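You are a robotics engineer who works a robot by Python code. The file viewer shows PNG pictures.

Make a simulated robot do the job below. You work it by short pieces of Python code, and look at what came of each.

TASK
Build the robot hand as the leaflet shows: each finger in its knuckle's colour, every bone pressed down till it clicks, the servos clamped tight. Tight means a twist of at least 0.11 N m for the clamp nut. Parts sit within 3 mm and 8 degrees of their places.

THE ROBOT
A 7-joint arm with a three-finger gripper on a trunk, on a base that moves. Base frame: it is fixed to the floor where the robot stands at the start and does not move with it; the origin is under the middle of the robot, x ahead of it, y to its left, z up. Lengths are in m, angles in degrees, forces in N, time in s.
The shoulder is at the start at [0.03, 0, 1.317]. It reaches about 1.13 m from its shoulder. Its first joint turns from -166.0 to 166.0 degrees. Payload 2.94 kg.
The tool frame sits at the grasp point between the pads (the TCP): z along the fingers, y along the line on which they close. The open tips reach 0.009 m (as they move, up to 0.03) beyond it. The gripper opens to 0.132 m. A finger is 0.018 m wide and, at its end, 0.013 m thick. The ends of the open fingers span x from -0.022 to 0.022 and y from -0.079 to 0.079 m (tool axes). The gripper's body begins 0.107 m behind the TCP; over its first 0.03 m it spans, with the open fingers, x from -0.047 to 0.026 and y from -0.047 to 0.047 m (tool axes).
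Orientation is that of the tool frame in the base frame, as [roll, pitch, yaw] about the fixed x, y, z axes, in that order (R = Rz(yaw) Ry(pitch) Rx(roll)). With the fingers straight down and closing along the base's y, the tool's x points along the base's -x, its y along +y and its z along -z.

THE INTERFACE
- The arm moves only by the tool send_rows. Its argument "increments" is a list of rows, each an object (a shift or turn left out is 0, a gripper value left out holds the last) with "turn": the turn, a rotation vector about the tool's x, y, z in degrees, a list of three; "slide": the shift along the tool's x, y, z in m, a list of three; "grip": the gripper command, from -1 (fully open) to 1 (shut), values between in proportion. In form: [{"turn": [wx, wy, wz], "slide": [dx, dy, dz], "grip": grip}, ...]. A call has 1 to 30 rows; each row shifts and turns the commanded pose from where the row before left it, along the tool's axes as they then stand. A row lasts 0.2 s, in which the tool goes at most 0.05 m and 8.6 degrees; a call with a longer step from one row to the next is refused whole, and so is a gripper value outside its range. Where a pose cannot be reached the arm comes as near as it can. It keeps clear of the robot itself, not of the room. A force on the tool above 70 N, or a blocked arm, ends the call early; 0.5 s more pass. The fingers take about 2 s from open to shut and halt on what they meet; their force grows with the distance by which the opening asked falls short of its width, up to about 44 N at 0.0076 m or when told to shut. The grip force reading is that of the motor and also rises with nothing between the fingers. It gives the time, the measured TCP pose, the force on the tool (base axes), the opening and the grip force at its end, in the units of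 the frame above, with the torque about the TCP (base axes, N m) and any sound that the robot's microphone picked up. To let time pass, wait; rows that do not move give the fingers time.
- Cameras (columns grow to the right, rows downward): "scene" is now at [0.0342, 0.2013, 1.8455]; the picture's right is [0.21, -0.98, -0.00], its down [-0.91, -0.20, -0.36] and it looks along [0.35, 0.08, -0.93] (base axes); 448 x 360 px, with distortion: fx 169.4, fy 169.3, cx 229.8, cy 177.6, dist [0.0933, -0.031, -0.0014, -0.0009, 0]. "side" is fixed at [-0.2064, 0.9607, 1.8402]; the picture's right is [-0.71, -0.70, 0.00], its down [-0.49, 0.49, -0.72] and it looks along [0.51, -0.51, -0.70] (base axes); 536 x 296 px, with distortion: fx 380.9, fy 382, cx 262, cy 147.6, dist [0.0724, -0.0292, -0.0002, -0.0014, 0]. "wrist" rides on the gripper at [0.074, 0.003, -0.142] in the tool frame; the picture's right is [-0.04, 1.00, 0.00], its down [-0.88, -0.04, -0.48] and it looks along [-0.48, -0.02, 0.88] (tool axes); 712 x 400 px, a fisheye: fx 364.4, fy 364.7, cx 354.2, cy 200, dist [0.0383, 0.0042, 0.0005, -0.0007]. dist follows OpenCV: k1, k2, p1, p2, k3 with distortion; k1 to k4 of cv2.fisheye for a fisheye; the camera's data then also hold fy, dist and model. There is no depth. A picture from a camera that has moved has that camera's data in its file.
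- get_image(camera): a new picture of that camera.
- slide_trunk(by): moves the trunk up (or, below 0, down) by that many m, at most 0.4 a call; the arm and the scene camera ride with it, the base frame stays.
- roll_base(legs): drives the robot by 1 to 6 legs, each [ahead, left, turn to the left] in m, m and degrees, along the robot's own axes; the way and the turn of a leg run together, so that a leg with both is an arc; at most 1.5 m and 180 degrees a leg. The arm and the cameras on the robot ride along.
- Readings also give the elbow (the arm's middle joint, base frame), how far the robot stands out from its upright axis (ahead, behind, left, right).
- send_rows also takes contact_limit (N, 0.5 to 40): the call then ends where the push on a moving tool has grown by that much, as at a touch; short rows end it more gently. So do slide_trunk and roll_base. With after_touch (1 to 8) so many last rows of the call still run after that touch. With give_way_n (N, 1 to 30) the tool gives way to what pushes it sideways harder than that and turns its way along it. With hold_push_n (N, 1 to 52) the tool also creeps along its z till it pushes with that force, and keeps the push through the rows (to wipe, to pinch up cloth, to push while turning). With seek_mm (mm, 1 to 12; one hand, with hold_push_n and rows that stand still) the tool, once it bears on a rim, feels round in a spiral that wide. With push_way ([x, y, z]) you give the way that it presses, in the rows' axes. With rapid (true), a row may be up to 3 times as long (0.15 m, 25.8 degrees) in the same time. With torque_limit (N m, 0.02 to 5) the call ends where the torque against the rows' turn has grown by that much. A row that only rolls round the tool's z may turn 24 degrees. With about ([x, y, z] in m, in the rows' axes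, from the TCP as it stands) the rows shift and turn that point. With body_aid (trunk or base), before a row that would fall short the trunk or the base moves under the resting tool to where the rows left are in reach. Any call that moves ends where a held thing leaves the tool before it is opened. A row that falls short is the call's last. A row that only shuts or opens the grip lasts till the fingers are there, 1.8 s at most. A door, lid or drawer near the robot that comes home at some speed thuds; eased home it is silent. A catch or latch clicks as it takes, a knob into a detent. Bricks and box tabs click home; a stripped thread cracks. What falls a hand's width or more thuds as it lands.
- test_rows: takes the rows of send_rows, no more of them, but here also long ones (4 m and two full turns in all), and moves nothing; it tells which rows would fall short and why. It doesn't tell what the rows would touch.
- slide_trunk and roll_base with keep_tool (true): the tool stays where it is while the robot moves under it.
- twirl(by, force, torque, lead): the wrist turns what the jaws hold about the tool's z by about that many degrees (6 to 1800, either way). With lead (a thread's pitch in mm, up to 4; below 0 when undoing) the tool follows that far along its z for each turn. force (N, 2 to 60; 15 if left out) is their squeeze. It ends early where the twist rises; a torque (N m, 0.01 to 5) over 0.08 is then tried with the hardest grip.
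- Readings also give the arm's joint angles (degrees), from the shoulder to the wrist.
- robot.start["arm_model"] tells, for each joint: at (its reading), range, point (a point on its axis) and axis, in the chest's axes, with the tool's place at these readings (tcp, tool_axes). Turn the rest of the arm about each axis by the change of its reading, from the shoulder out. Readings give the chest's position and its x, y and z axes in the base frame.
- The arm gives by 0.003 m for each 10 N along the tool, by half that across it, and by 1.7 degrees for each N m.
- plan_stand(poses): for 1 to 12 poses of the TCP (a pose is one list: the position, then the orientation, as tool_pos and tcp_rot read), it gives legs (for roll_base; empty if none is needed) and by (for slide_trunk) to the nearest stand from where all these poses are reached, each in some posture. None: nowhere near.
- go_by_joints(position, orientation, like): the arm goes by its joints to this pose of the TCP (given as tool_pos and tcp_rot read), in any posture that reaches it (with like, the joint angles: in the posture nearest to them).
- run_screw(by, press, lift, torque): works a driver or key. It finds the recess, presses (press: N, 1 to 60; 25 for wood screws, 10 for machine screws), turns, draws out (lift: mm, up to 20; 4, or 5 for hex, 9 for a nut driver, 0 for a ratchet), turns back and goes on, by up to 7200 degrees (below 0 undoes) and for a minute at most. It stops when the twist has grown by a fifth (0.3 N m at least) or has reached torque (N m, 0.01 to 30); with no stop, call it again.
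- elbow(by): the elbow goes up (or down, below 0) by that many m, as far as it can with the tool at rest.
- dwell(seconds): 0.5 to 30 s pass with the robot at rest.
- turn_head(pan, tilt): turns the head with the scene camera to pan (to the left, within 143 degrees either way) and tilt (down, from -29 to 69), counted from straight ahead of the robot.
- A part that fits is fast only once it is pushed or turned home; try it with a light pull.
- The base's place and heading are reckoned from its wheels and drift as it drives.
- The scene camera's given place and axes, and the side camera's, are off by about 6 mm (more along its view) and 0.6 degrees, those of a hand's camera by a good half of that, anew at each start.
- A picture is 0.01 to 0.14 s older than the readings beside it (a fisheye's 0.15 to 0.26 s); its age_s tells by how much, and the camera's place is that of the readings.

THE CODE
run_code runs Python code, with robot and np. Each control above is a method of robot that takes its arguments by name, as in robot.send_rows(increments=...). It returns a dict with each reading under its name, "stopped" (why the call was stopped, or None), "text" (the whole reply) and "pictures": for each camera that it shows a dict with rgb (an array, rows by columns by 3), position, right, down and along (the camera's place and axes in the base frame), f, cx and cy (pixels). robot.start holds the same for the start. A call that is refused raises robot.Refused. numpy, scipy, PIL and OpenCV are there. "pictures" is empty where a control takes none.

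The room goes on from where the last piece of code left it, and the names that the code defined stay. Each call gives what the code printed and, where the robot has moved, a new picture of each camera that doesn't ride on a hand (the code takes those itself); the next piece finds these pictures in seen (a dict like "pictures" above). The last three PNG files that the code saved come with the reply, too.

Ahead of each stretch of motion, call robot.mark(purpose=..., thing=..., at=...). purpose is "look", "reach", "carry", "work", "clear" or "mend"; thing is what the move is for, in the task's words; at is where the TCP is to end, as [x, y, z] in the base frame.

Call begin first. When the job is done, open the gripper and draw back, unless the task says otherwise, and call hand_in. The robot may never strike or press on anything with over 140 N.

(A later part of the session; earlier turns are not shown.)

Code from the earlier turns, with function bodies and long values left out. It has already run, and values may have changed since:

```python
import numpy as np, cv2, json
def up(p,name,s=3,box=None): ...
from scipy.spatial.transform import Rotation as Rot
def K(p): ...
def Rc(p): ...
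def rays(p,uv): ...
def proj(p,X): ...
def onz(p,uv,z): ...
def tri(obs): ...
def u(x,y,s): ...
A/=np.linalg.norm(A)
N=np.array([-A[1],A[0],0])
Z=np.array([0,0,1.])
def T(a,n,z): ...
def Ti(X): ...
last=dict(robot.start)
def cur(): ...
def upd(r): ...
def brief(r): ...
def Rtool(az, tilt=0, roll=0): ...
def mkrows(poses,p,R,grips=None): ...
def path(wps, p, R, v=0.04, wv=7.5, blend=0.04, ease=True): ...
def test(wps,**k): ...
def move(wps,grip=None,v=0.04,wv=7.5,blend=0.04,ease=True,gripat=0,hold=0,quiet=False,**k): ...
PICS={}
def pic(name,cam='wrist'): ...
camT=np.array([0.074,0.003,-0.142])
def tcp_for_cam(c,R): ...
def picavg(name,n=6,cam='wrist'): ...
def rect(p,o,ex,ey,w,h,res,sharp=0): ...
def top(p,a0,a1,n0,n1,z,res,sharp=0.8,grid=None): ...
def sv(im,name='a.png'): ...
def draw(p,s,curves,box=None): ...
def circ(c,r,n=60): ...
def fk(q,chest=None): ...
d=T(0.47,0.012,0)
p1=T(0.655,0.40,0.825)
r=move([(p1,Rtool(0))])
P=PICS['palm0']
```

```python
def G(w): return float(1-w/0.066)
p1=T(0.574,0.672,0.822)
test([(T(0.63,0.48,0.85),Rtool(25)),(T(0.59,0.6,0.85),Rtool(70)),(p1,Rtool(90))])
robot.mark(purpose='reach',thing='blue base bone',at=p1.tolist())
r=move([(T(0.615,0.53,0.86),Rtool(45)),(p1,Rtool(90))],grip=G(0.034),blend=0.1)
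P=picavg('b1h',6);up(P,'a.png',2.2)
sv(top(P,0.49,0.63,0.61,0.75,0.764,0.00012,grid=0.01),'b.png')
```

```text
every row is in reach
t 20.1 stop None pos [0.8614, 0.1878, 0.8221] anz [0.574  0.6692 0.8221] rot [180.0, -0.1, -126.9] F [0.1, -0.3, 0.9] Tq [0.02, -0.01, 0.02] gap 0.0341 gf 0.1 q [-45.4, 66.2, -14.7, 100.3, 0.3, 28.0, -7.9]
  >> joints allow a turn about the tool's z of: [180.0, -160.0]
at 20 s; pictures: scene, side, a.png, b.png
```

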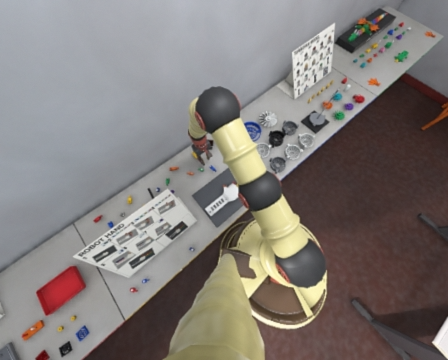

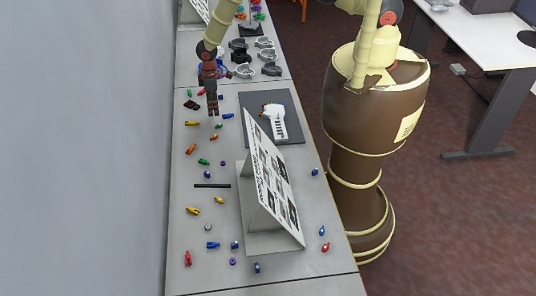

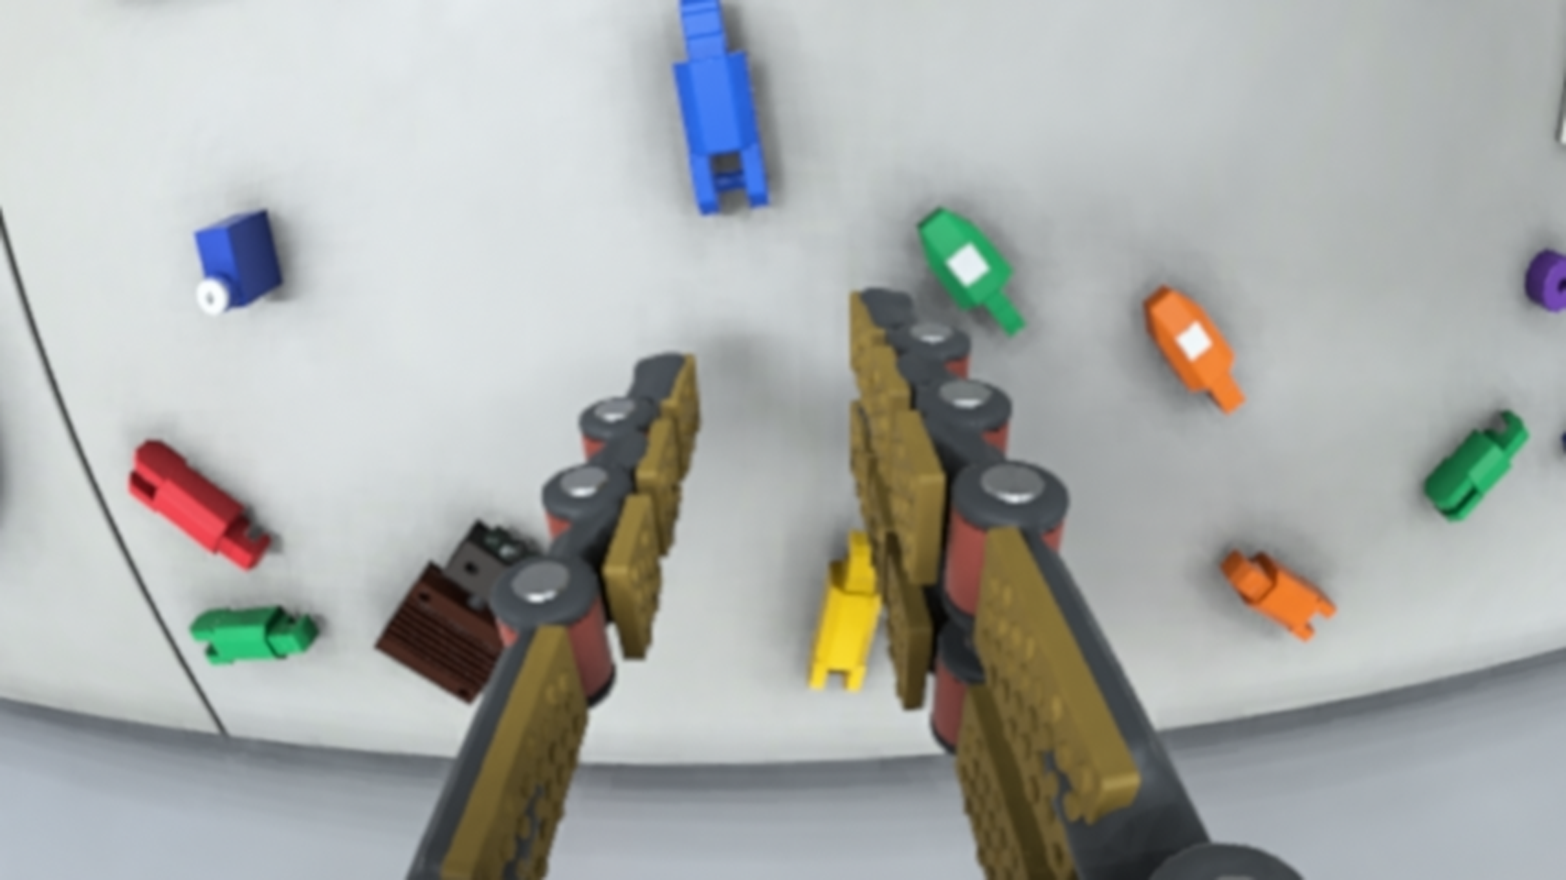

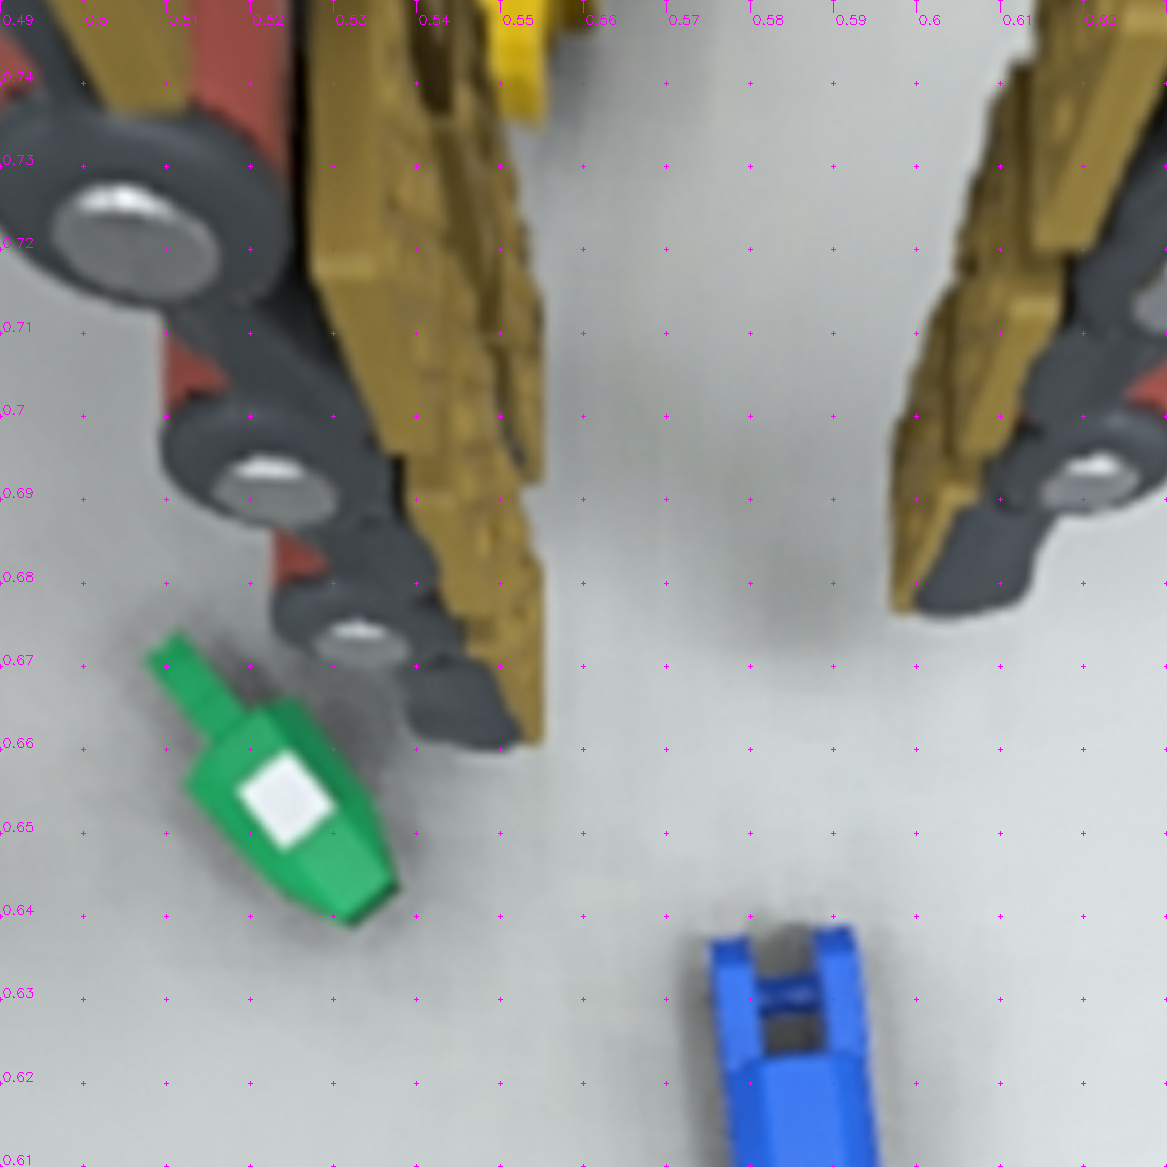

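```python
D2=picavg('side2',6,'side')
sv(np.r_[top(PICS['side1'],-0.25,0.9,0.5,0.88,0.762,0.0007,grid=0.1),top(D2,-0.25,0.9,0.5,0.88,0.762,0.0007,grid=0.1)],'a.png')
def crop(p,uv,h=16,s=10,marks=()):
    x0,y0=int(round(uv[0]))-h,int(round(uv[1]))-h
    src=p.get('rgbf',p['rgb']).astype(np.float32)
    gx,gy=np.meshgrid(x0+(np.arange((2*h+1)*s)+.5)/s-.5,y0+(np.arange((2*h+1)*s)+.5)/s-.5)
    im=np.clip(cv2.remap(src,gx.astype(np.float32),gy.astype(np.float32),cv2.INTER_CUBIC),0,255).astype(np.uint8)
    for m,c in marks:
        cv2.drawMarker(im,(int(round((m[0]-x0+.5)*s-.5)),int(round((m[1]-y0+.5)*s-.5))),c,cv2.MARKER_CROSS,11,1)
    return im
def tile(ims,cols):
    h=max(i.shape[0] for i in ims);w=max(i.shape[1] for i in ims);rows=(len(ims)+cols-1)//cols
    out=np.zeros((rows*(h+3),cols*(w+3),3),np.uint8)
    for k,i in enumerate(ims): out[k//cols*(h+3):k//cols*(h+3)+i.shape[0],k%cols*(w+3):k%cols*(w+3)+i.shape[1]]=i
    return out
def whiteblob(p,uv,r=7):
    im=p['rgbf'];m=im.min(2)
    x0,y0=int(round(uv[0])),int(round(uv[1]));sub=m[y0-r:y0+r+1,x0-r:x0+r+1]
    big=cv2.resize(sub,None,fx=8,fy=8,interpolation=cv2.INTER_CUBIC)
    c=big[r*8-16:r*8+24,r*8-16:r*8+24];pk=c.max();iy,ix=np.unravel_index(c.argmax(),c.shape);iy+=r*8-16;ix+=r*8-16
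    n,lab=cv2.connectedComponents((big>pk*0.8).astype(np.uint8));ys,xs=np.nonzero(lab==lab[iy,ix])
    return np.array([x0-r+(xs.mean()+.5)/8-.5,y0-r+(ys.mean()+.5)/8-.5])
OBS={}
ims=[]
for name,guess in {'gnail':{'palm0':(0.5245,0.6555),'palm1':(0.525,0.659),'b1h':(0.5243,0.654)},'onail':{'palm0':(0.4565,0.677),'palm1':(0.4555,0.6815),'b1h':None}}.items():
    for v,g in guess.items():
        p=PICS[v];uv=proj(p,T(*g,0.764))[0] if g else np.array(u(1193,341,2.2))
        c=whiteblob(p,uv,12 if v=='b1h' else 6);OBS.setdefault(name,{})[v]=c;ims.append(crop(p,c,14,9,[(c,(255,0,255))]))
    X,e=tri([(PICS[v],c) for v,c in OBS[name].items()]);print(name,Ti(X),e)
sv(tile(ims,3),'b.png')
```

```text
gnail [0.5257 0.6523 0.7692] [0.0009, 0.0008, 0.0002]
onail [0.4584 0.6736 0.7694] [0.0011, 0.0008, 0.0003]
at 20 s; pictures: a.png, b.png
```

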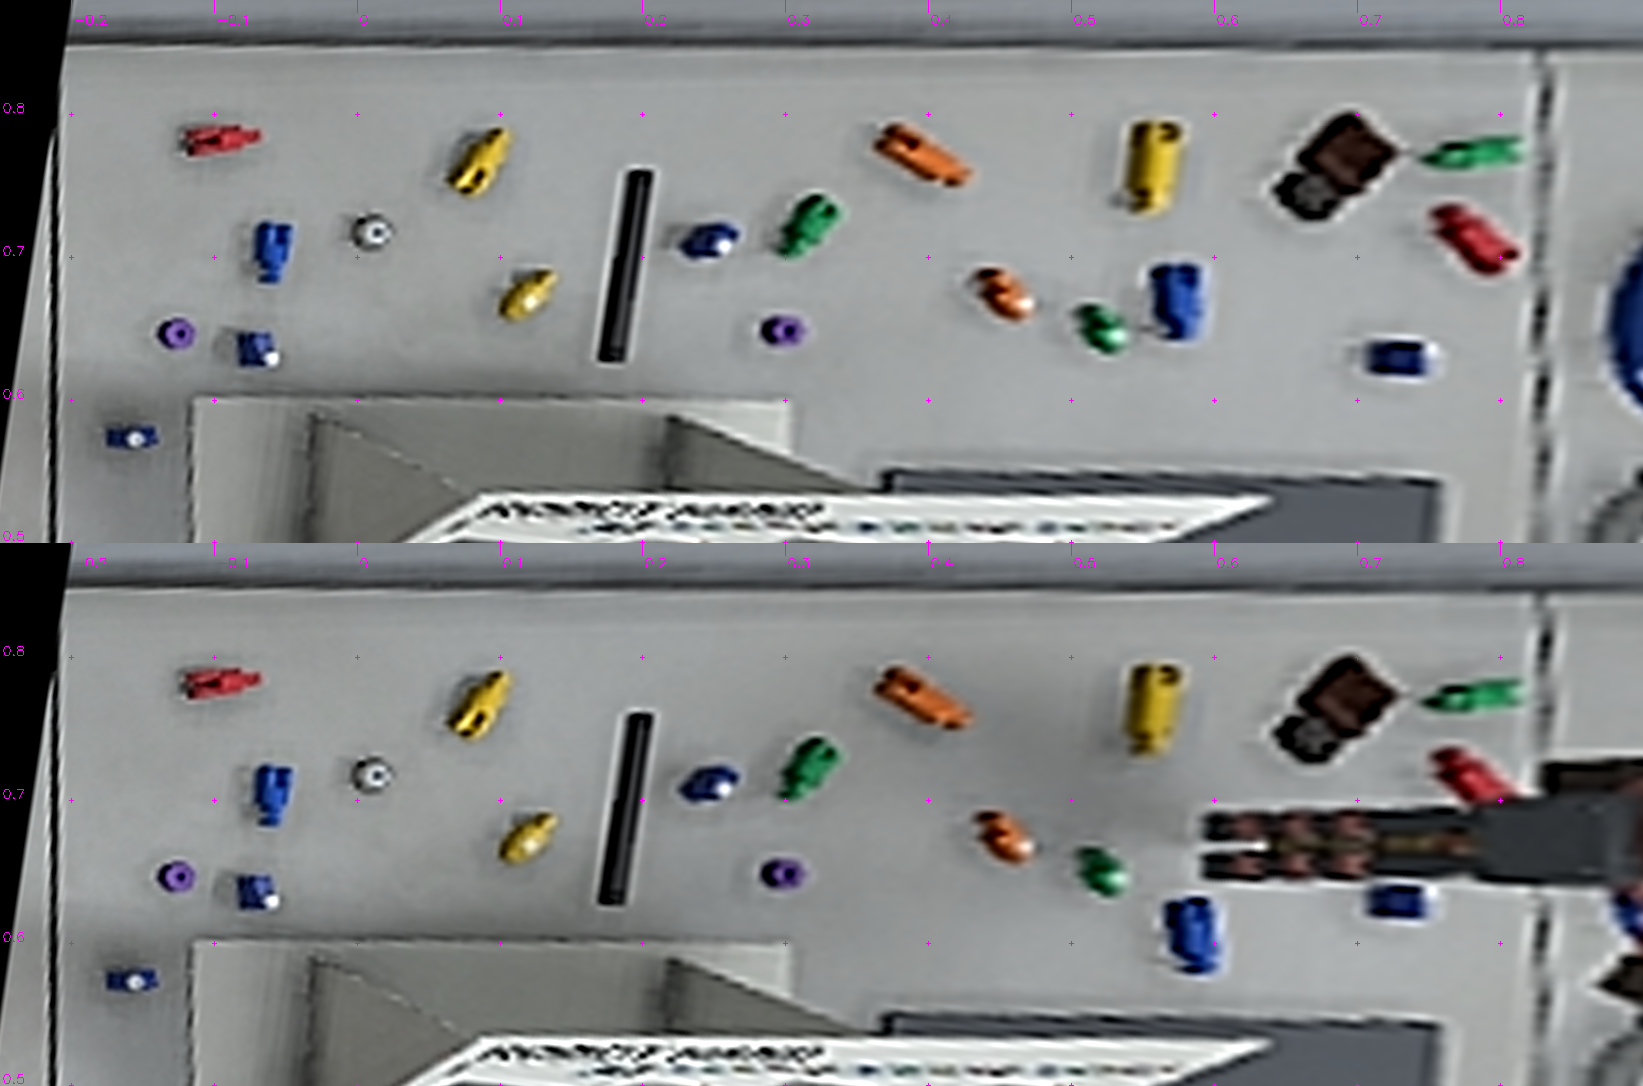

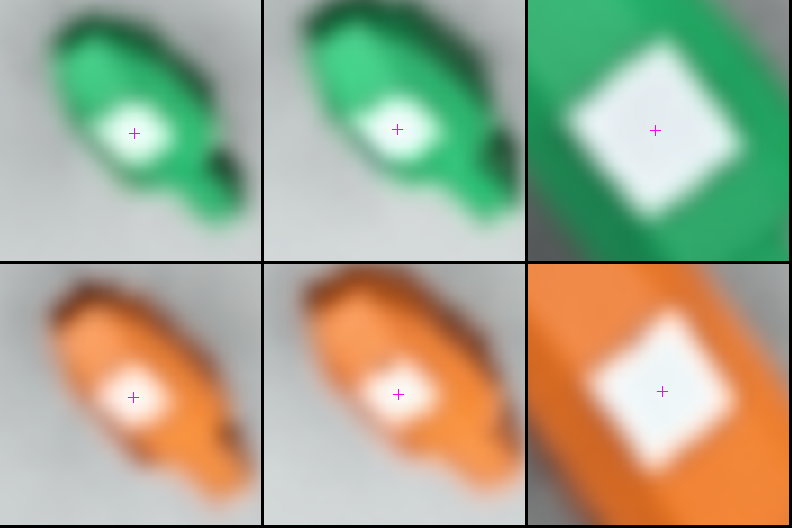

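```python
P=PICS['b1h']
sv(top(P,0.55,0.62,0.57,0.65,0.768,0.00007,grid=0.005),'a.png')
```

```text
at 20 s; pictures: a.png
```

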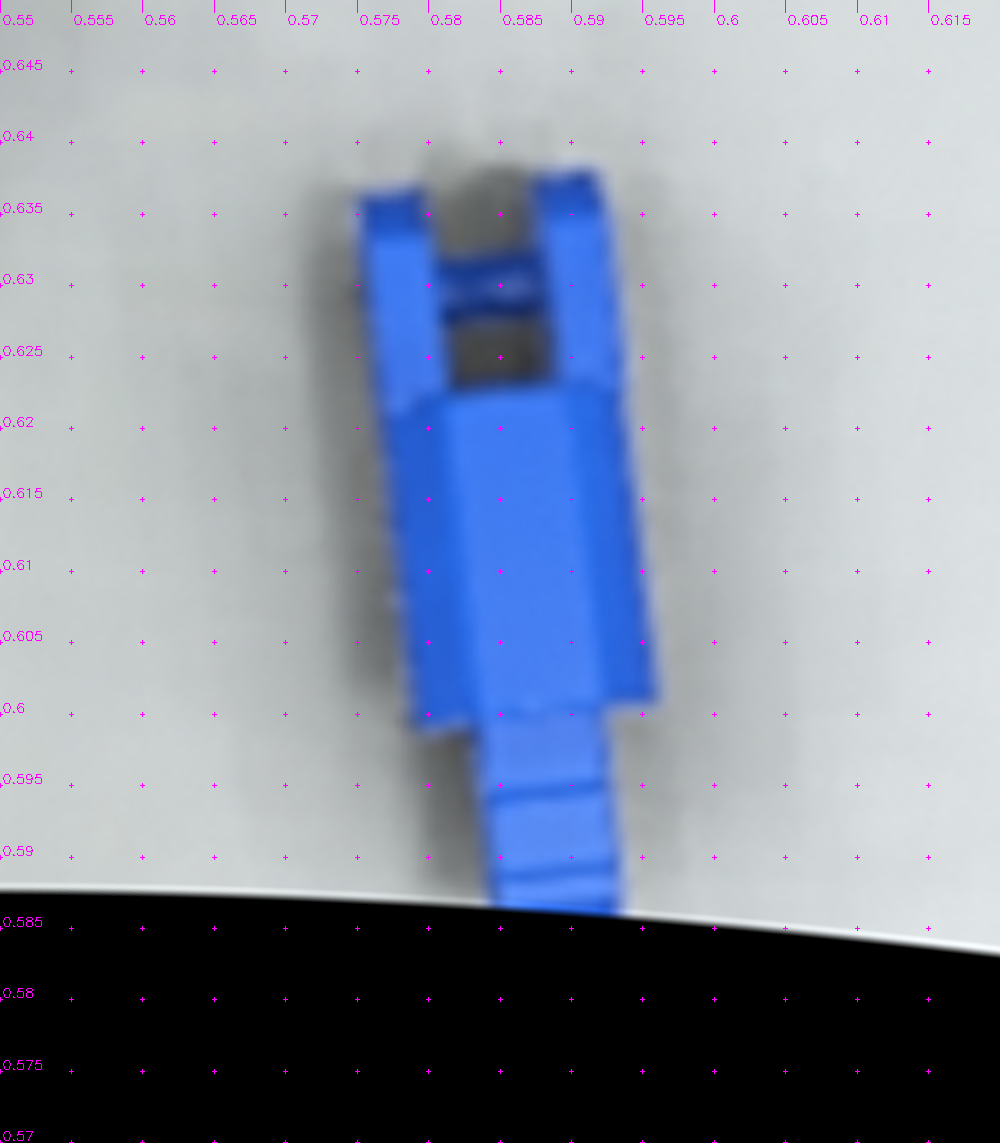

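```python
def dirv(az): return np.cos(np.radians(az))*A+np.sin(np.radians(az))*N
az=95.9;hook=T(0.5886,0.5916,0)
p1=hook+dirv(az)*0.032+Z*0.804
robot.mark(purpose='reach',thing='blue base bone',at=(p1-Z*0.02).tolist())
r=move([(p1,Rtool(az))],v=0.02,hold=1)
P=picavg('b1h2',6);up(P,'a.png',2.2)
sv(top(P,0.54,0.63,0.57,0.67,0.768,0.00008,grid=0.005),'b.png')
print(Ti(p1))
```

```text
t 21.5 stop None pos [0.8438, 0.1463, 0.8055] anz [0.585  0.6254 0.8055] rot [-179.8, 0.1, -121.3] F [0.5, -0.1, -0.1] Tq [0.0, 0.0, 0.0] gap 0.0341 gf 0.0 q [-43.9, 63.9, -12.0, 106.5, 0.0, 21.2, -14.8]
  >> joints allow a turn about the tool's z of: [180.0, -150.0]
[0.5853 0.6234 0.804 ]
at 22 s; pictures: scene, side, a.png, b.png
```

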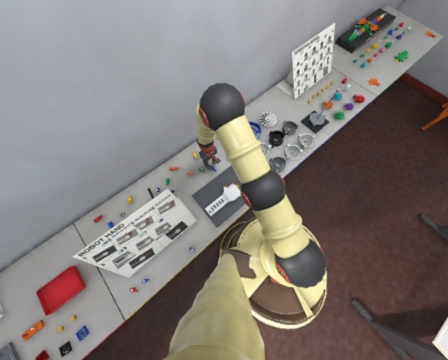

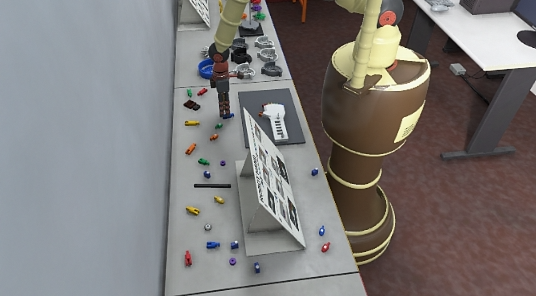

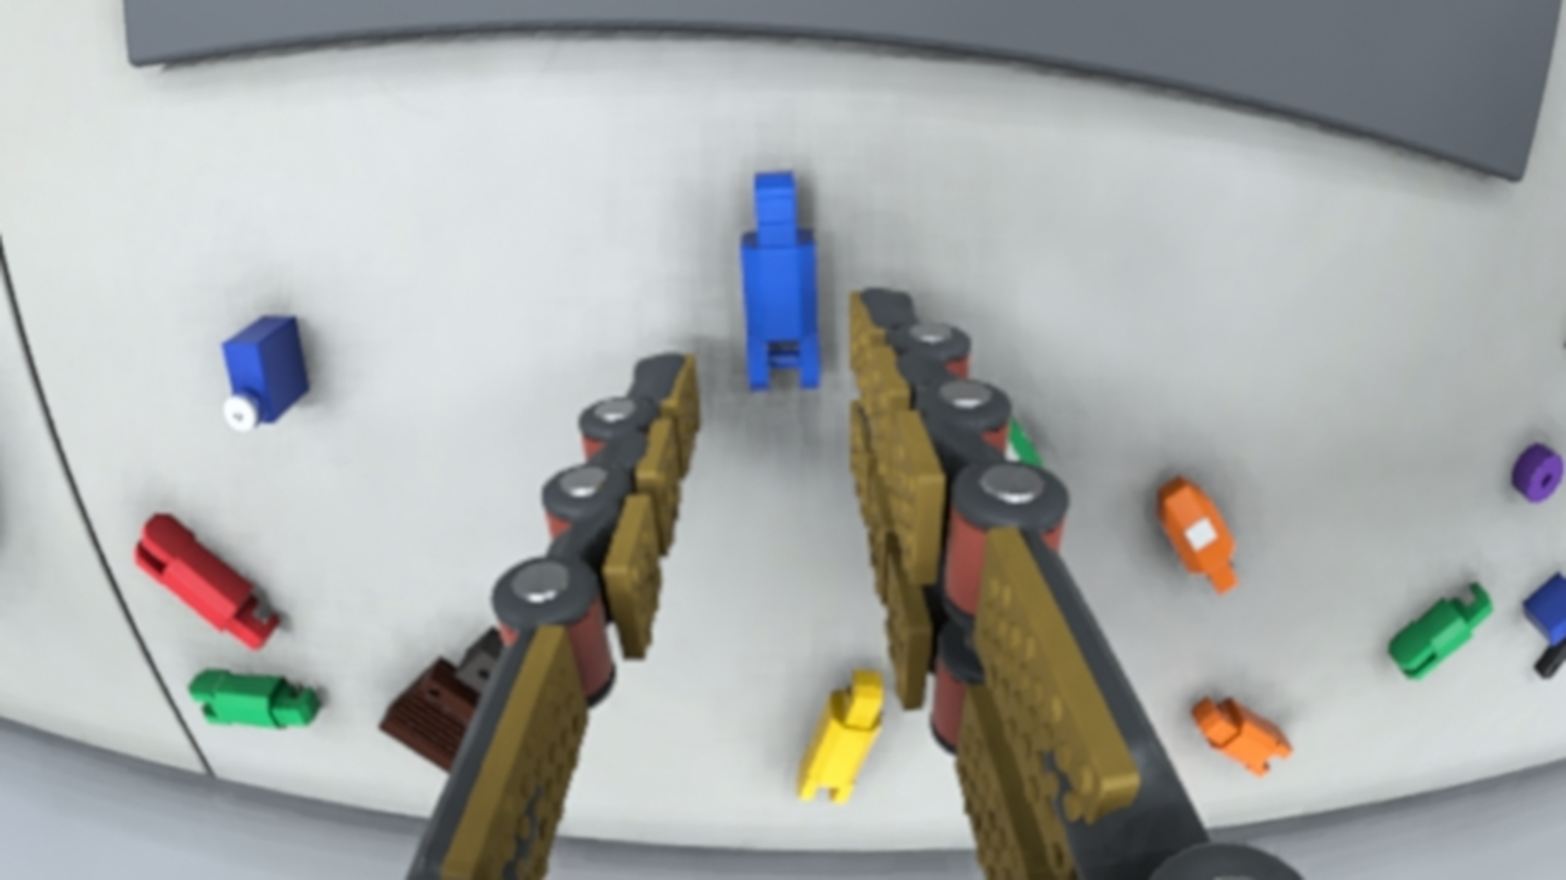

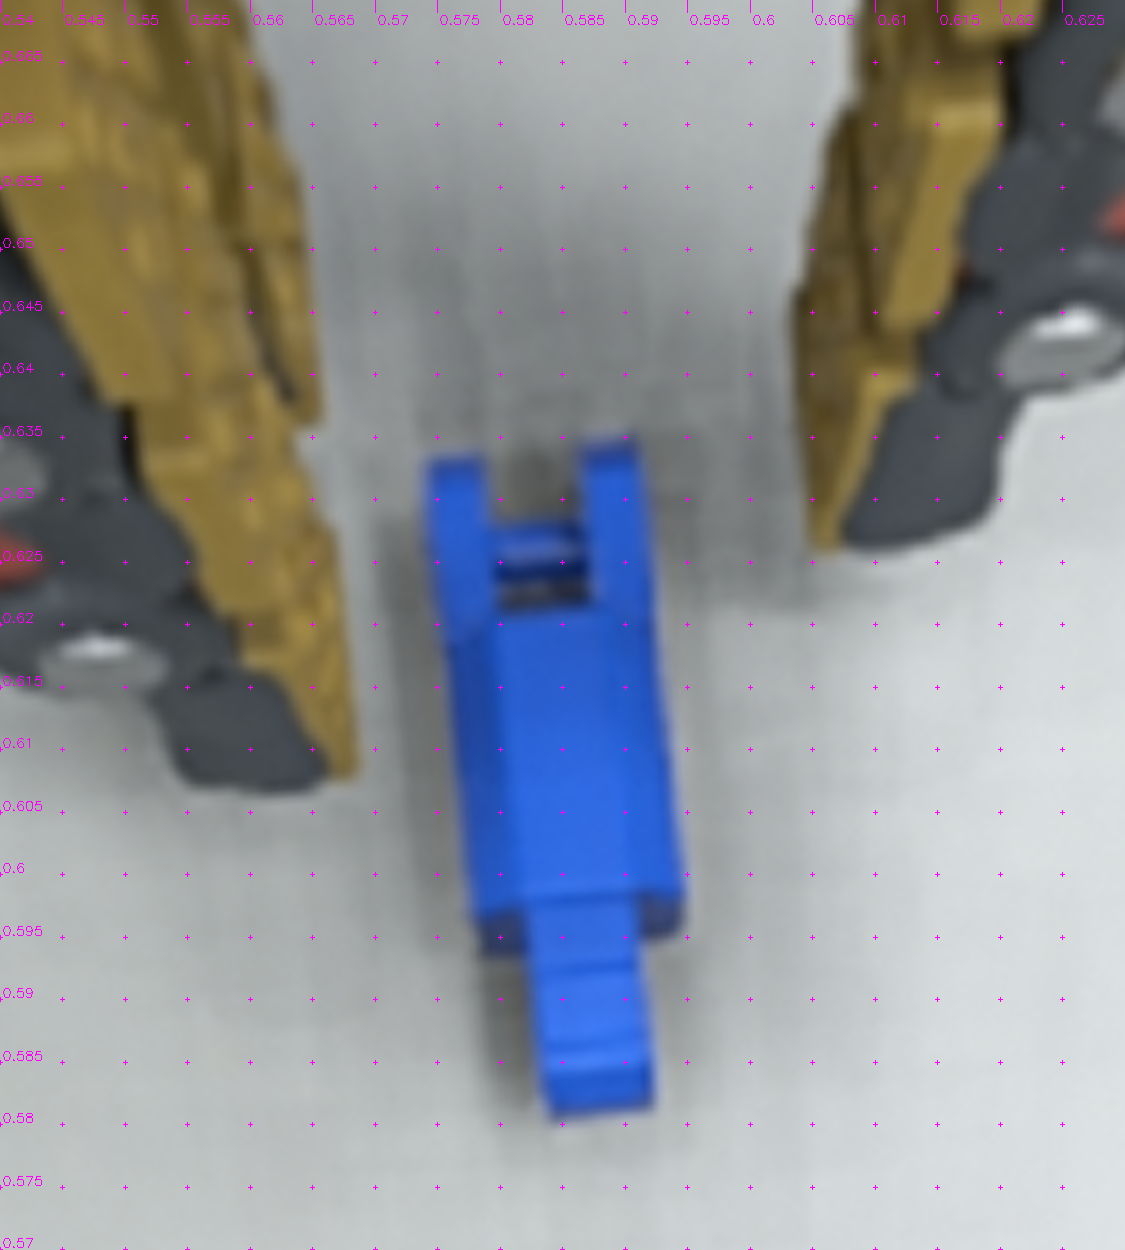

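```python
def rel(d,dyaw=0,**k):
    p,R=cur();return move([(p+np.array(d),Rot.from_euler('z',dyaw,degrees=True)*R)],**k)
lat=dirv(az-90)
d=-0.002*lat-0.003*dirv(az)
p,R=cur()
ps=[(p+d-Z*0.008,R),(p+d-Z*0.016,R)]+[(p+d-Z*(0.018+0.002*i),R) for i in range(9)]
r=upd(robot.send_rows(increments=mkrows(ps,p,R),contact_limit=3));brief(r)
P=picavg('b1t',6);up(P,'a.png',2.2)
sv(top(P,0.54,0.63,0.57,0.67,0.768,0.00008,grid=0.005),'b.png')
```

```text
t 24.0 stop stopped in row 8: the force on the tool changed by as much as was asked; the commanded pose now lies on the row's line, as far along as the tool got pos [0.8393, 0.1441, 0.7795] anz [0.5827 0.621  0.7795] rot [180.0, -0.1, -121.4] F [-0.5, -0.1, 0.1] Tq [-0.01, 0.01, 0.02] gap 0.0341 gf 0.0 q [-43.9, 66.1, -10.9, 105.1, 0.0, 19.4, -14.7]
  >> joints allow a turn about the tool's z of: [180.0, -150.0]
  >> stopped in row 8: the force on the tool changed by as much as was asked; the commanded pose now lies on the row's line, as far along as the tool got
at 24 s; pictures: scene, side, a.png, b.png
```

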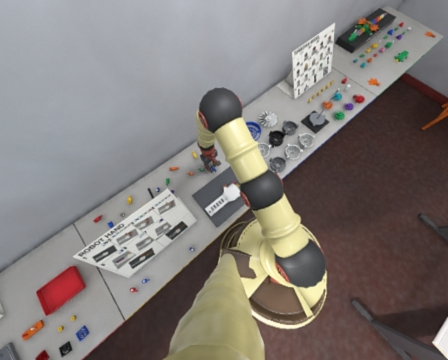

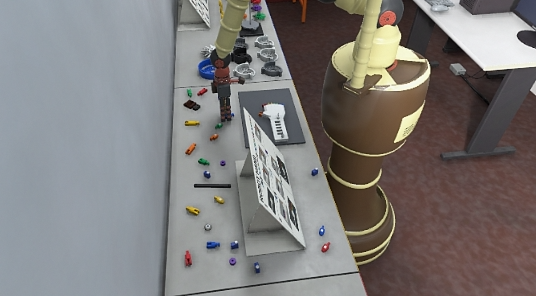

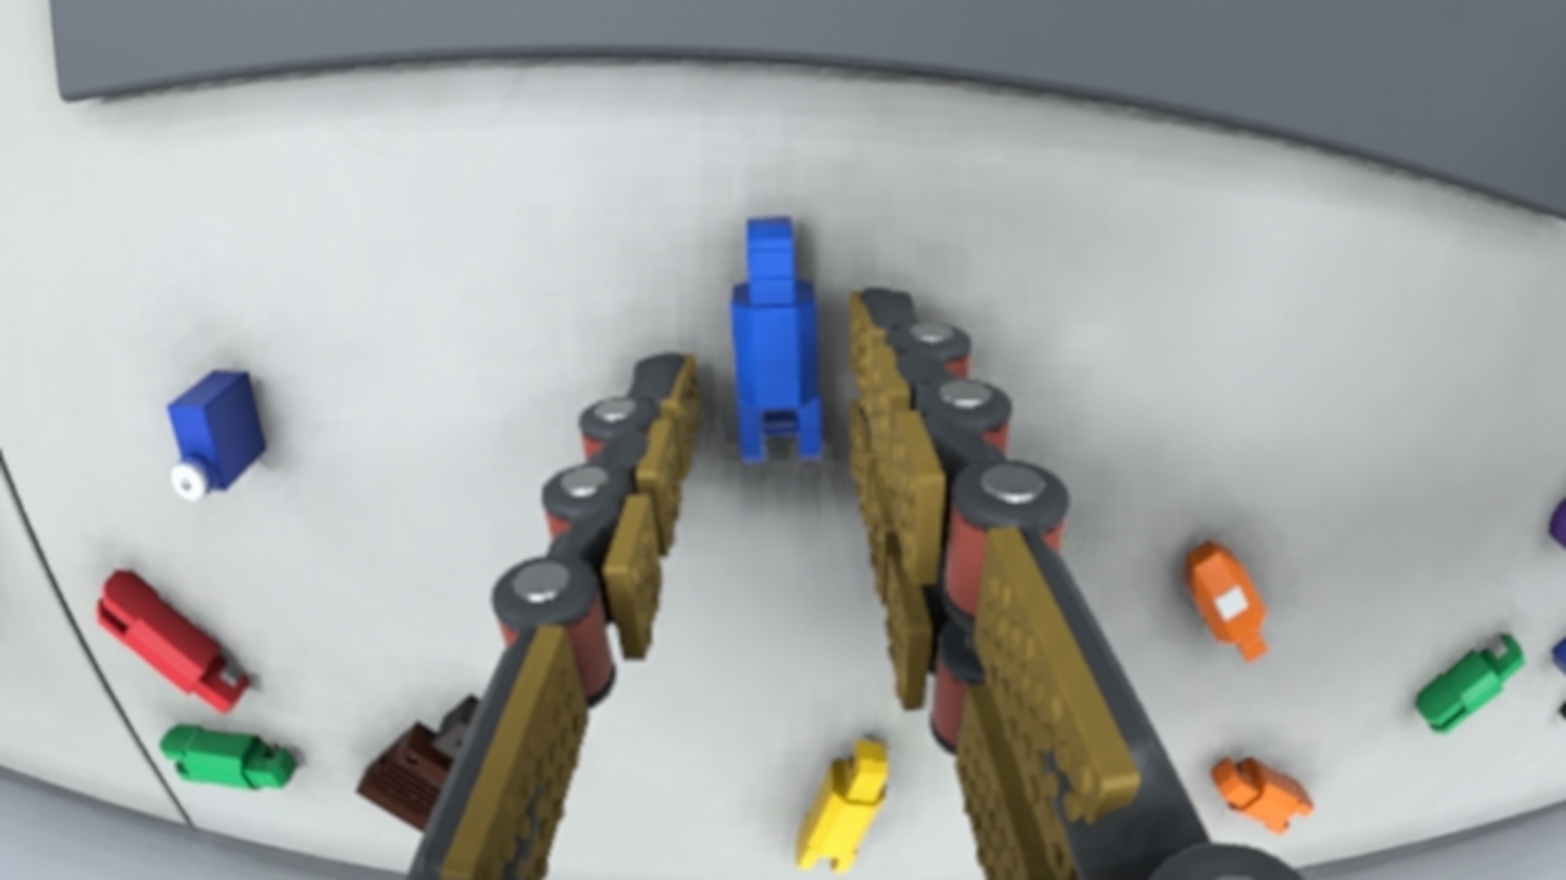

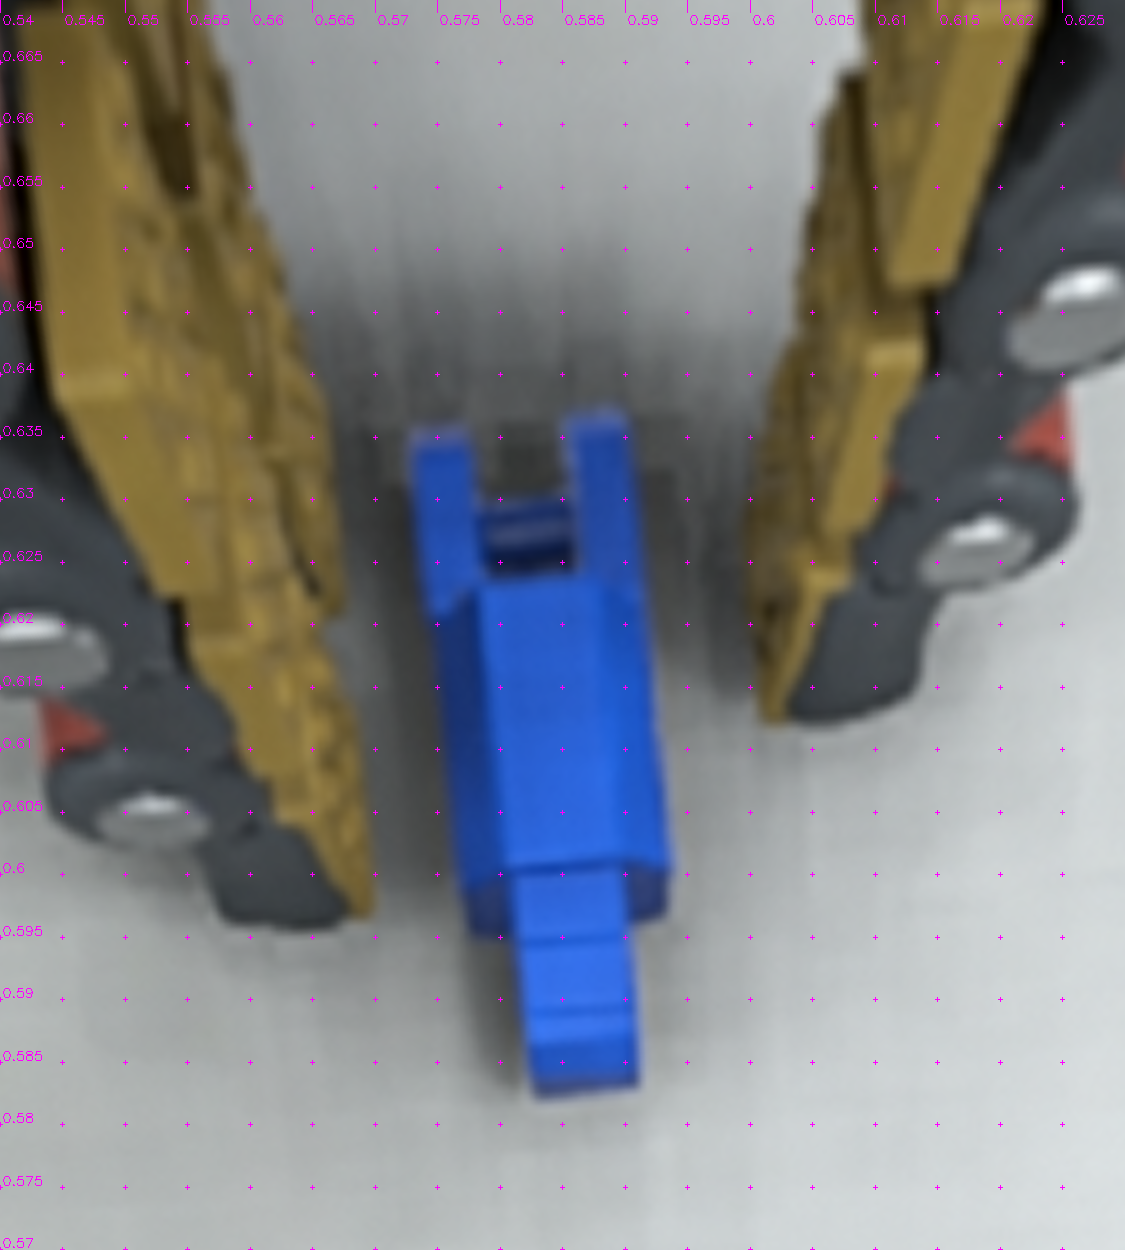

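```python
for k,p in PICS.items():
    if 'sd' in p: print(k,round(p['sd'],2),Ti(p['position']),Ti(p['tcp'][0]+p['tcp'][1].apply(camT)),p['age_s'])
fr=[robot.get_image(camera='wrist') for i in range(5)]
for f in fr:
    p=f['pictures']['wrist'];print(f['text'],Ti(p['position']),p['along'],p['age_s'],p['rgb'].mean(), np.abs(p['rgb'].astype(float)-PICS['b1t']['rgbf']).mean())
g0=cv2.cvtColor(PICS['b1t']['rgbf'],cv2.COLOR_RGB2GRAY)
for f in fr:
    g=cv2.cvtColor(f['pictures']['wrist']['rgb'].astype(np.float32),cv2.COLOR_RGB2GRAY);print(cv2.phaseCorrelate(g0[150:380,20:200].copy(),g[150:380,20:200].copy()))
```

```text
leaf1 8.35 [0.0989 0.3313 1.1129] [0.098  0.3305 1.1129] 0.24
side1 0.72 [-0.7439  0.642   1.8402] [0.098  0.3305 1.1129] 0.141
scene1 0.67 [-0.0998  0.1847  1.8449] [0.098  0.3305 1.1129] 0.116
palm0 2.55 [0.5626 0.3436 1.1124] [0.5633 0.3425 1.1129] 0.233
palm1 9.1 [0.5653 0.343  1.0334] [0.5652 0.3427 1.0321] 0.26
palm2 4.89 [0.5816 0.4059 0.9671] [0.5815 0.405  0.9672] 0.256
b1h 2.73 [0.5712 0.5972 0.9628] [0.5713 0.5954 0.9642] 0.252
side2 0.66 [-0.7439  0.642   1.8402] [0.5713 0.5954 0.9642] 0.12
b1h2 4.31 [0.5884 0.5511 0.9478] [0.589  0.5512 0.9474] 0.255
b1t 4.23 [0.5868 0.5482 0.9215] [0.5871 0.5473 0.9216] 0.259
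taken [0.5868 0.5482 0.9215] [ 0.2657  0.3962 -0.8789] 0.259 155.0518129681648 7.395332009966315
taken [0.5868 0.5482 0.9215] [ 0.2657  0.3962 -0.8789] 0.259 167.92867392322097 5.4828160083041375
taken [0.5868 0.5482 0.9215] [ 0.2657  0.3962 -0.8789] 0.259 174.9432350187266 12.4963358271964
taken [0.5868 0.5482 0.9215] [ 0.2657  0.3962 -0.8789] 0.259 159.6531495786517 2.8043426202944994
taken [0.5868 0.5482 0.9215] [ 0.2657  0.3962 -0.8789] 0.259 164.04893375468166 1.6455559495664185
((-0.003554444608866447, -0.0010823650075053592), 0.9933260352523239)
((-0.004774512697423461, 0.0071482784607468375), 0.9942938340151751)
((-0.010145487344914272, -0.015746336299471864), 0.996570563228042)
((-0.00010582984003804086, -0.005534424489113121), 0.9919958737161424)
((-0.01455125328679685, 0.006290617826351763), 0.9969243124237767)
at 24 s; pictures: none, as the robot has not moved
```

```python
# hand-eye (mean of the readings), and a running estimate of the commanded pose
ks=[k for k,p in PICS.items() if p['model']=='fisheye']
HE_R=Rot.concatenate([PICS[k]['tcp'][1].inv()*Rot.from_matrix(Rc(PICS[k]).T) for k in ks]).mean()
HE_t=np.mean([PICS[k]['tcp'][1].inv().apply(PICS[k]['position']-PICS[k]['tcp'][0]) for k in ks],0)
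print(HE_R.as_matrix().T,HE_t)
HE0=(HE_R,HE_t.copy())
def meas(): return np.array(last['tool_pos'],float),Rot.from_euler('xyz',last['tcp_rot'],degrees=True)
CMD=[meas()[0],meas()[1]]
def cur(): return CMD[0].copy(),CMD[1]
LOG=[]
def fuse(gp=0.25,gr=0.2):
    p,R=meas();LOG.append((last['clock'],Ti(p-CMD[0])*1e3,(R*CMD[1].inv()).as_rotvec(degrees=True),last['contact_force']))
    if np.linalg.norm(last['contact_force'])>3: return
    if np.linalg.norm(p-CMD[0])>0.005: gp=1
    if np.degrees((R*CMD[1].inv()).magnitude())>1.5: gr=1
    CMD[0]=CMD[0]+gp*(p-CMD[0]);CMD[1]=Rot.from_rotvec(gr*(R*CMD[1].inv()).as_rotvec())*CMD[1]
import re
def send(ps,grips=None,quiet=False,**k):
    i=0
    while i<len(ps):
        left=len(ps)-i;n=left if left<=30 else min(30,(left+1)//2)
        p,R=cur();seg=ps[i:i+n]
        r=upd(robot.send_rows(increments=mkrows(seg,p,R,None if grips is None else grips[i:i+n]),**k));i+=n
        if r['stopped'] or 'hold_push_n' in k or 'give_way_n' in k:
            m=re.search(r'row (\d+)',r['stopped'] or '')
            pm,Rm=meas();F=np.array(last['contact_force'])
            if m and 'lies on the row' in r['stopped'] and 'after_touch' not in k:
                j=int(m.group(1))-1;a=seg[j-1][0] if j>0 else p;b=seg[j][0]
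                if np.linalg.norm(b-a)<1e-6: a=p
                dd=(b-a)/max(np.linalg.norm(b-a),1e-9);CMD[0]=a+dd*((pm-a)@dd);CMD[1]=seg[j][1]
                if np.degrees((Rm*CMD[1].inv()).magnitude())>1.5: CMD[1]=Rm
                LOG.append((last['clock'],Ti(pm-CMD[0])*1e3,None,F))
            else: CMD[0],CMD[1]=pm,Rm
            if r['stopped']: break
        else:
            CMD[0],CMD[1]=seg[-1][0].copy(),seg[-1][1]
            if i>=len(ps): fuse()
    if not quiet: brief(r)
    return r
def brief(r):
    print('t',r.get('clock'),'anz',Ti(r['tool_pos']),'cmd',Ti(CMD[0]),'rot',r['tcp_rot'],'F',Ti(r['contact_force']).round(1),'Tq',Ti(r['torque']).round(2),'gap',r['finger_gap'],'gf',r['grasp_force'],'q',r['joint angles'])
    known=('clock','tool_pos','tcp_rot','contact_force','torque','finger_gap','grasp_force','joint angles','elbow','trunk travel','robot x','stands out','chest','head pan','joints allow')
    for l in r['text'].split('\n'):
        if l.strip() and not l.startswith(known): print('  >>',l)
def move(wps,grip=None,v=0.04,wv=7.5,blend=0.04,ease=True,gripat=0,hold=0,quiet=False,**k):
    p,R=cur();ps=path(wps,p,R,v,wv,blend,ease);ps+=[ps[-1]]*hold
    g=[None]*len(ps)
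    if grip is not None: g[min(len(ps)-1,int(gripat*len(ps)))]=grip
    return send(ps,g,quiet,**k)
def setcam(p,pos,R):
    M=(R*HE_R).as_matrix();p['position']=pos+R.apply(HE_t);p['right'],p['down'],p['along']=M[:,0],M[:,1],M[:,2];return p
def shot(name,n=6):
    p=picavg(name,n);p['raw']={k:np.array(p[k]) for k in('position','right','down','along')};p['meas']=meas();p['gap']=last['finger_gap']
    return setcam(p,*cur())
def toolcam(p):
    q=dict(p);return setcam(q,np.zeros(3),Rot.identity())
def tview(p,z,x0=-0.035,x1=0.055,y0=-0.035,y1=0.035,res=0.00008,grid=0.005,sharp=0.8):
    # plane at tool z; picture up = tool +x, right = tool +y; labels in mm
    im=rect(toolcam(p),np.array([x1,y0,z]),np.array([0,1.,0]),np.array([-1.,0,0]),y1-y0,x1-x0,res,sharp).copy()
    for x in np.arange(np.ceil(x0/grid)*grid,x1,grid):
        r=int((x1-x)/res);cv2.putText(im,'%d'%round(x*1e3),(2,r+4),0,0.45,(255,0,255),1)
        for y in np.arange(np.ceil(y0/grid)*grid,y1,grid): cv2.drawMarker(im,(int((y-y0)/res),r),(255,0,255),cv2.MARKER_CROSS,5,1)
    for y in np.arange(np.ceil(y0/grid)*grid,y1,grid): cv2.putText(im,'%d'%round(y*1e3),(int((y-y0)/res)-8,14),0,0.45,(255,0,255),1)
    return im
p,R=cur();p2=p+Z*0.0035-0.001*lat
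robot.mark(purpose='reach',thing='blue base bone',at=p2.tolist())
r=send([(p2,R),(p2,R),(p2,R),(p2,R)],[None,G(0.008),None,None])
P=shot('b1g')
sv(np.concatenate([tview(PICS['b1t'],0.0245),tview(P,0.0245)],1),'a.png')
```

```text
[[-0.0437  0.999  -0.0004]
 [-0.8787 -0.0387 -0.4758]
 [-0.4753 -0.0204  0.8796]] [ 0.0733  0.0032 -0.1419]
t 25.6 anz [0.583  0.6216 0.7827] cmd [0.5821 0.6211 0.7829] rot [-180.0, 0.0, -121.3] F [ 0.7 -0.6  0. ] Tq [-0.    0.04 -0.02] gap 0.0172 gf 36.3 q [-44.0, 65.7, -10.9, 105.3, 0.0, 19.6, -14.6]
  >> mean force: [0.09, 0.01, 0.09]
at 26 s; pictures: scene, side, a.png
```

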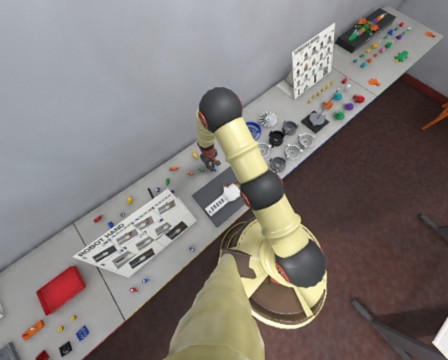

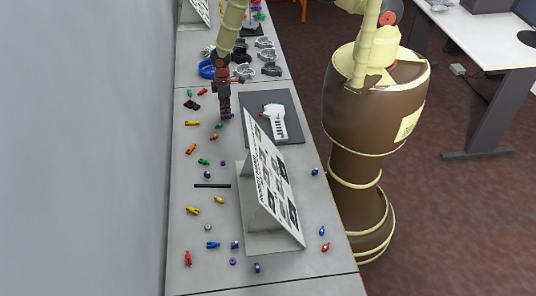

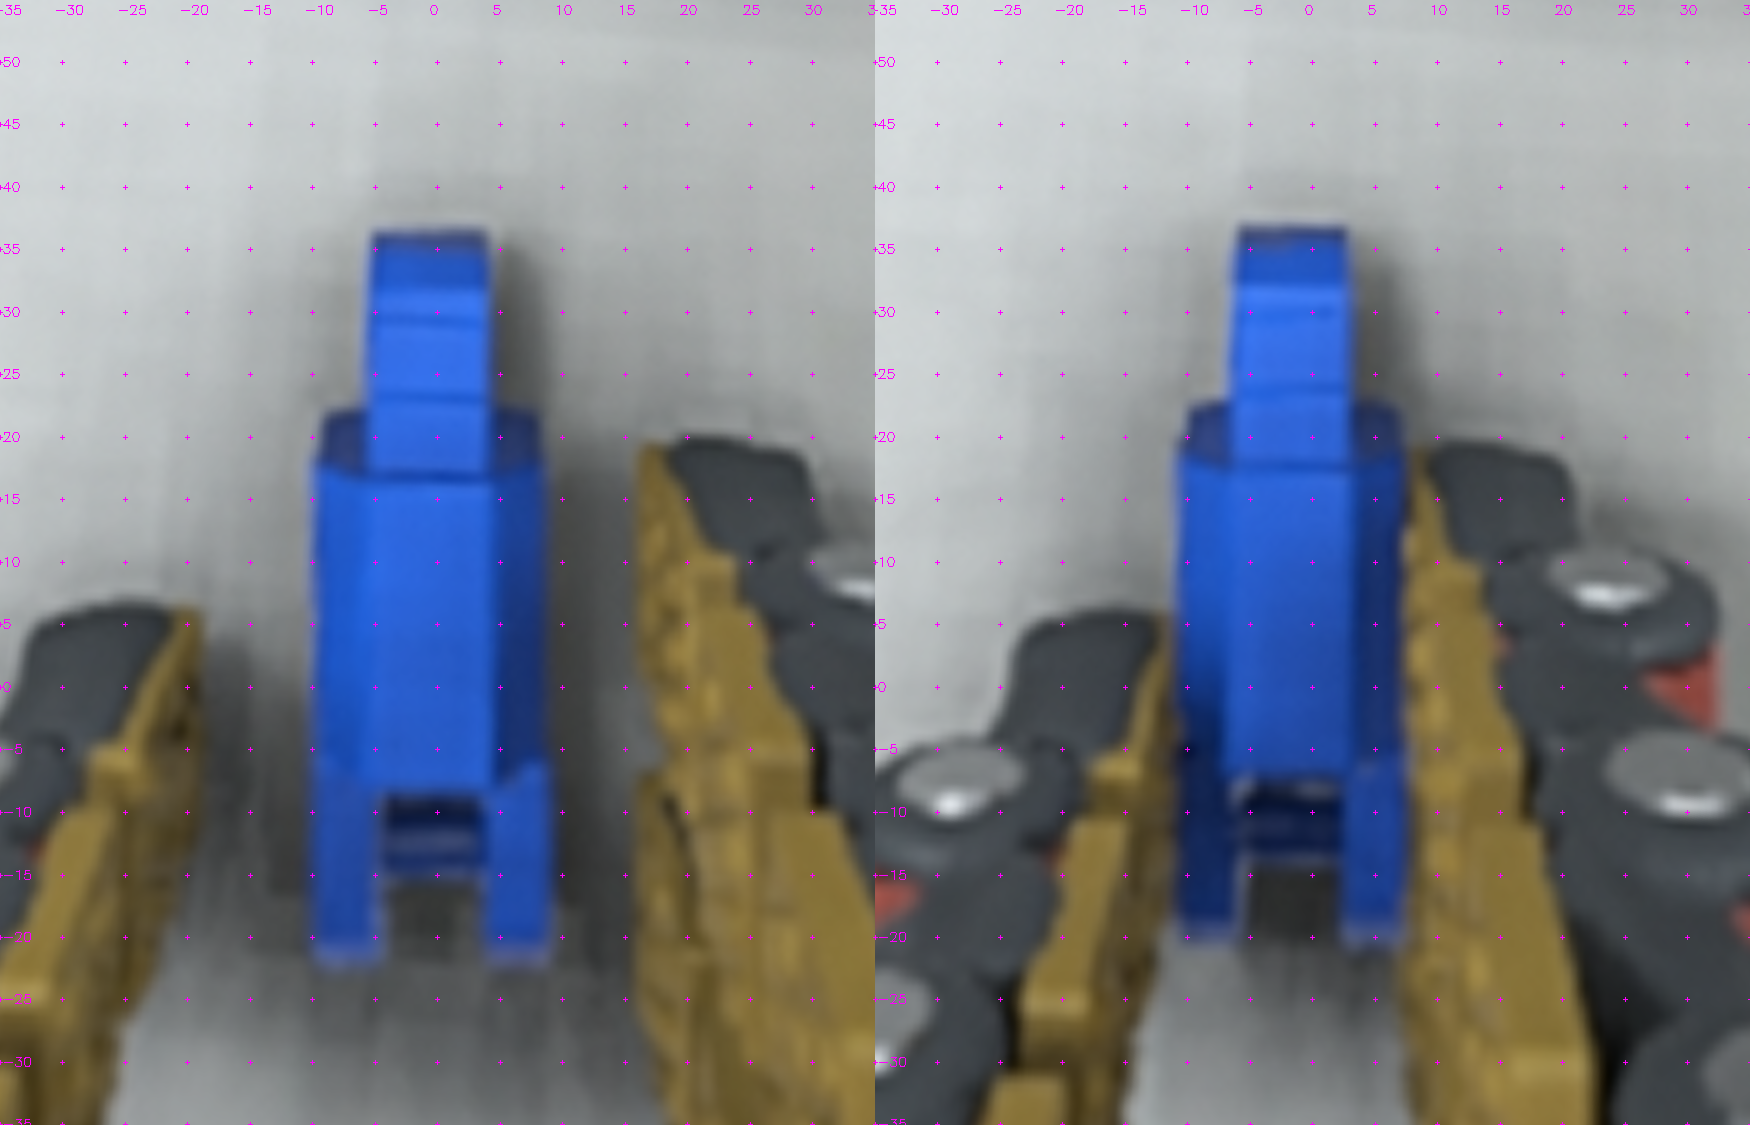

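```python
azk=-19.5;pin=T(0.6157,0.3592,0)
Rk=Rtool(azk);hk=np.array([0.0318,-0.0011,0])
p1=pin-Rk.apply(hk)+Z*0.815
p,R=cur()
robot.mark(purpose='carry',thing='blue base bone',at=(p1-Z*0.025).tolist())
r=move([(p+Z*0.05,R),(p1+Z*0.035,Rk),(p1,Rk)],hold=2)
P=shot('b1k');up(P,'a.png',2.2)
sv(np.concatenate([tview(P,0.0064,x1=0.07),tview(P,0.04,x1=0.07)],1),'b.png')
print(LOG)
```

```text
t 30.5 anz [0.6467 0.3493 0.814 ] cmd [0.6462 0.3495 0.8147] rot [180.0, 0.0, 123.8] F [ 0.2 -0.1  0.2] Tq [ 0.03 -0.    0.  ] gap 0.0172 gf 36.3 q [-26.6, 40.8, 15.7, 130.1, -0.7, -6.8, 83.5]
  >> mean force: [-0.02, 0.26, -0.35]
[(25.6, array([ 1.2323,  0.7837, -0.3   ]), array([ 0.0854, -0.052 ,  0.1   ]), [0.2, -0.9, 0.0]), (30.5, array([ 0.7037, -0.2918, -1.    ]), array([ 0.    , -0.    ,  0.3761]), [0.1, -0.2, 0.2])]
at 30 s; pictures: scene, side, a.png, b.png
```

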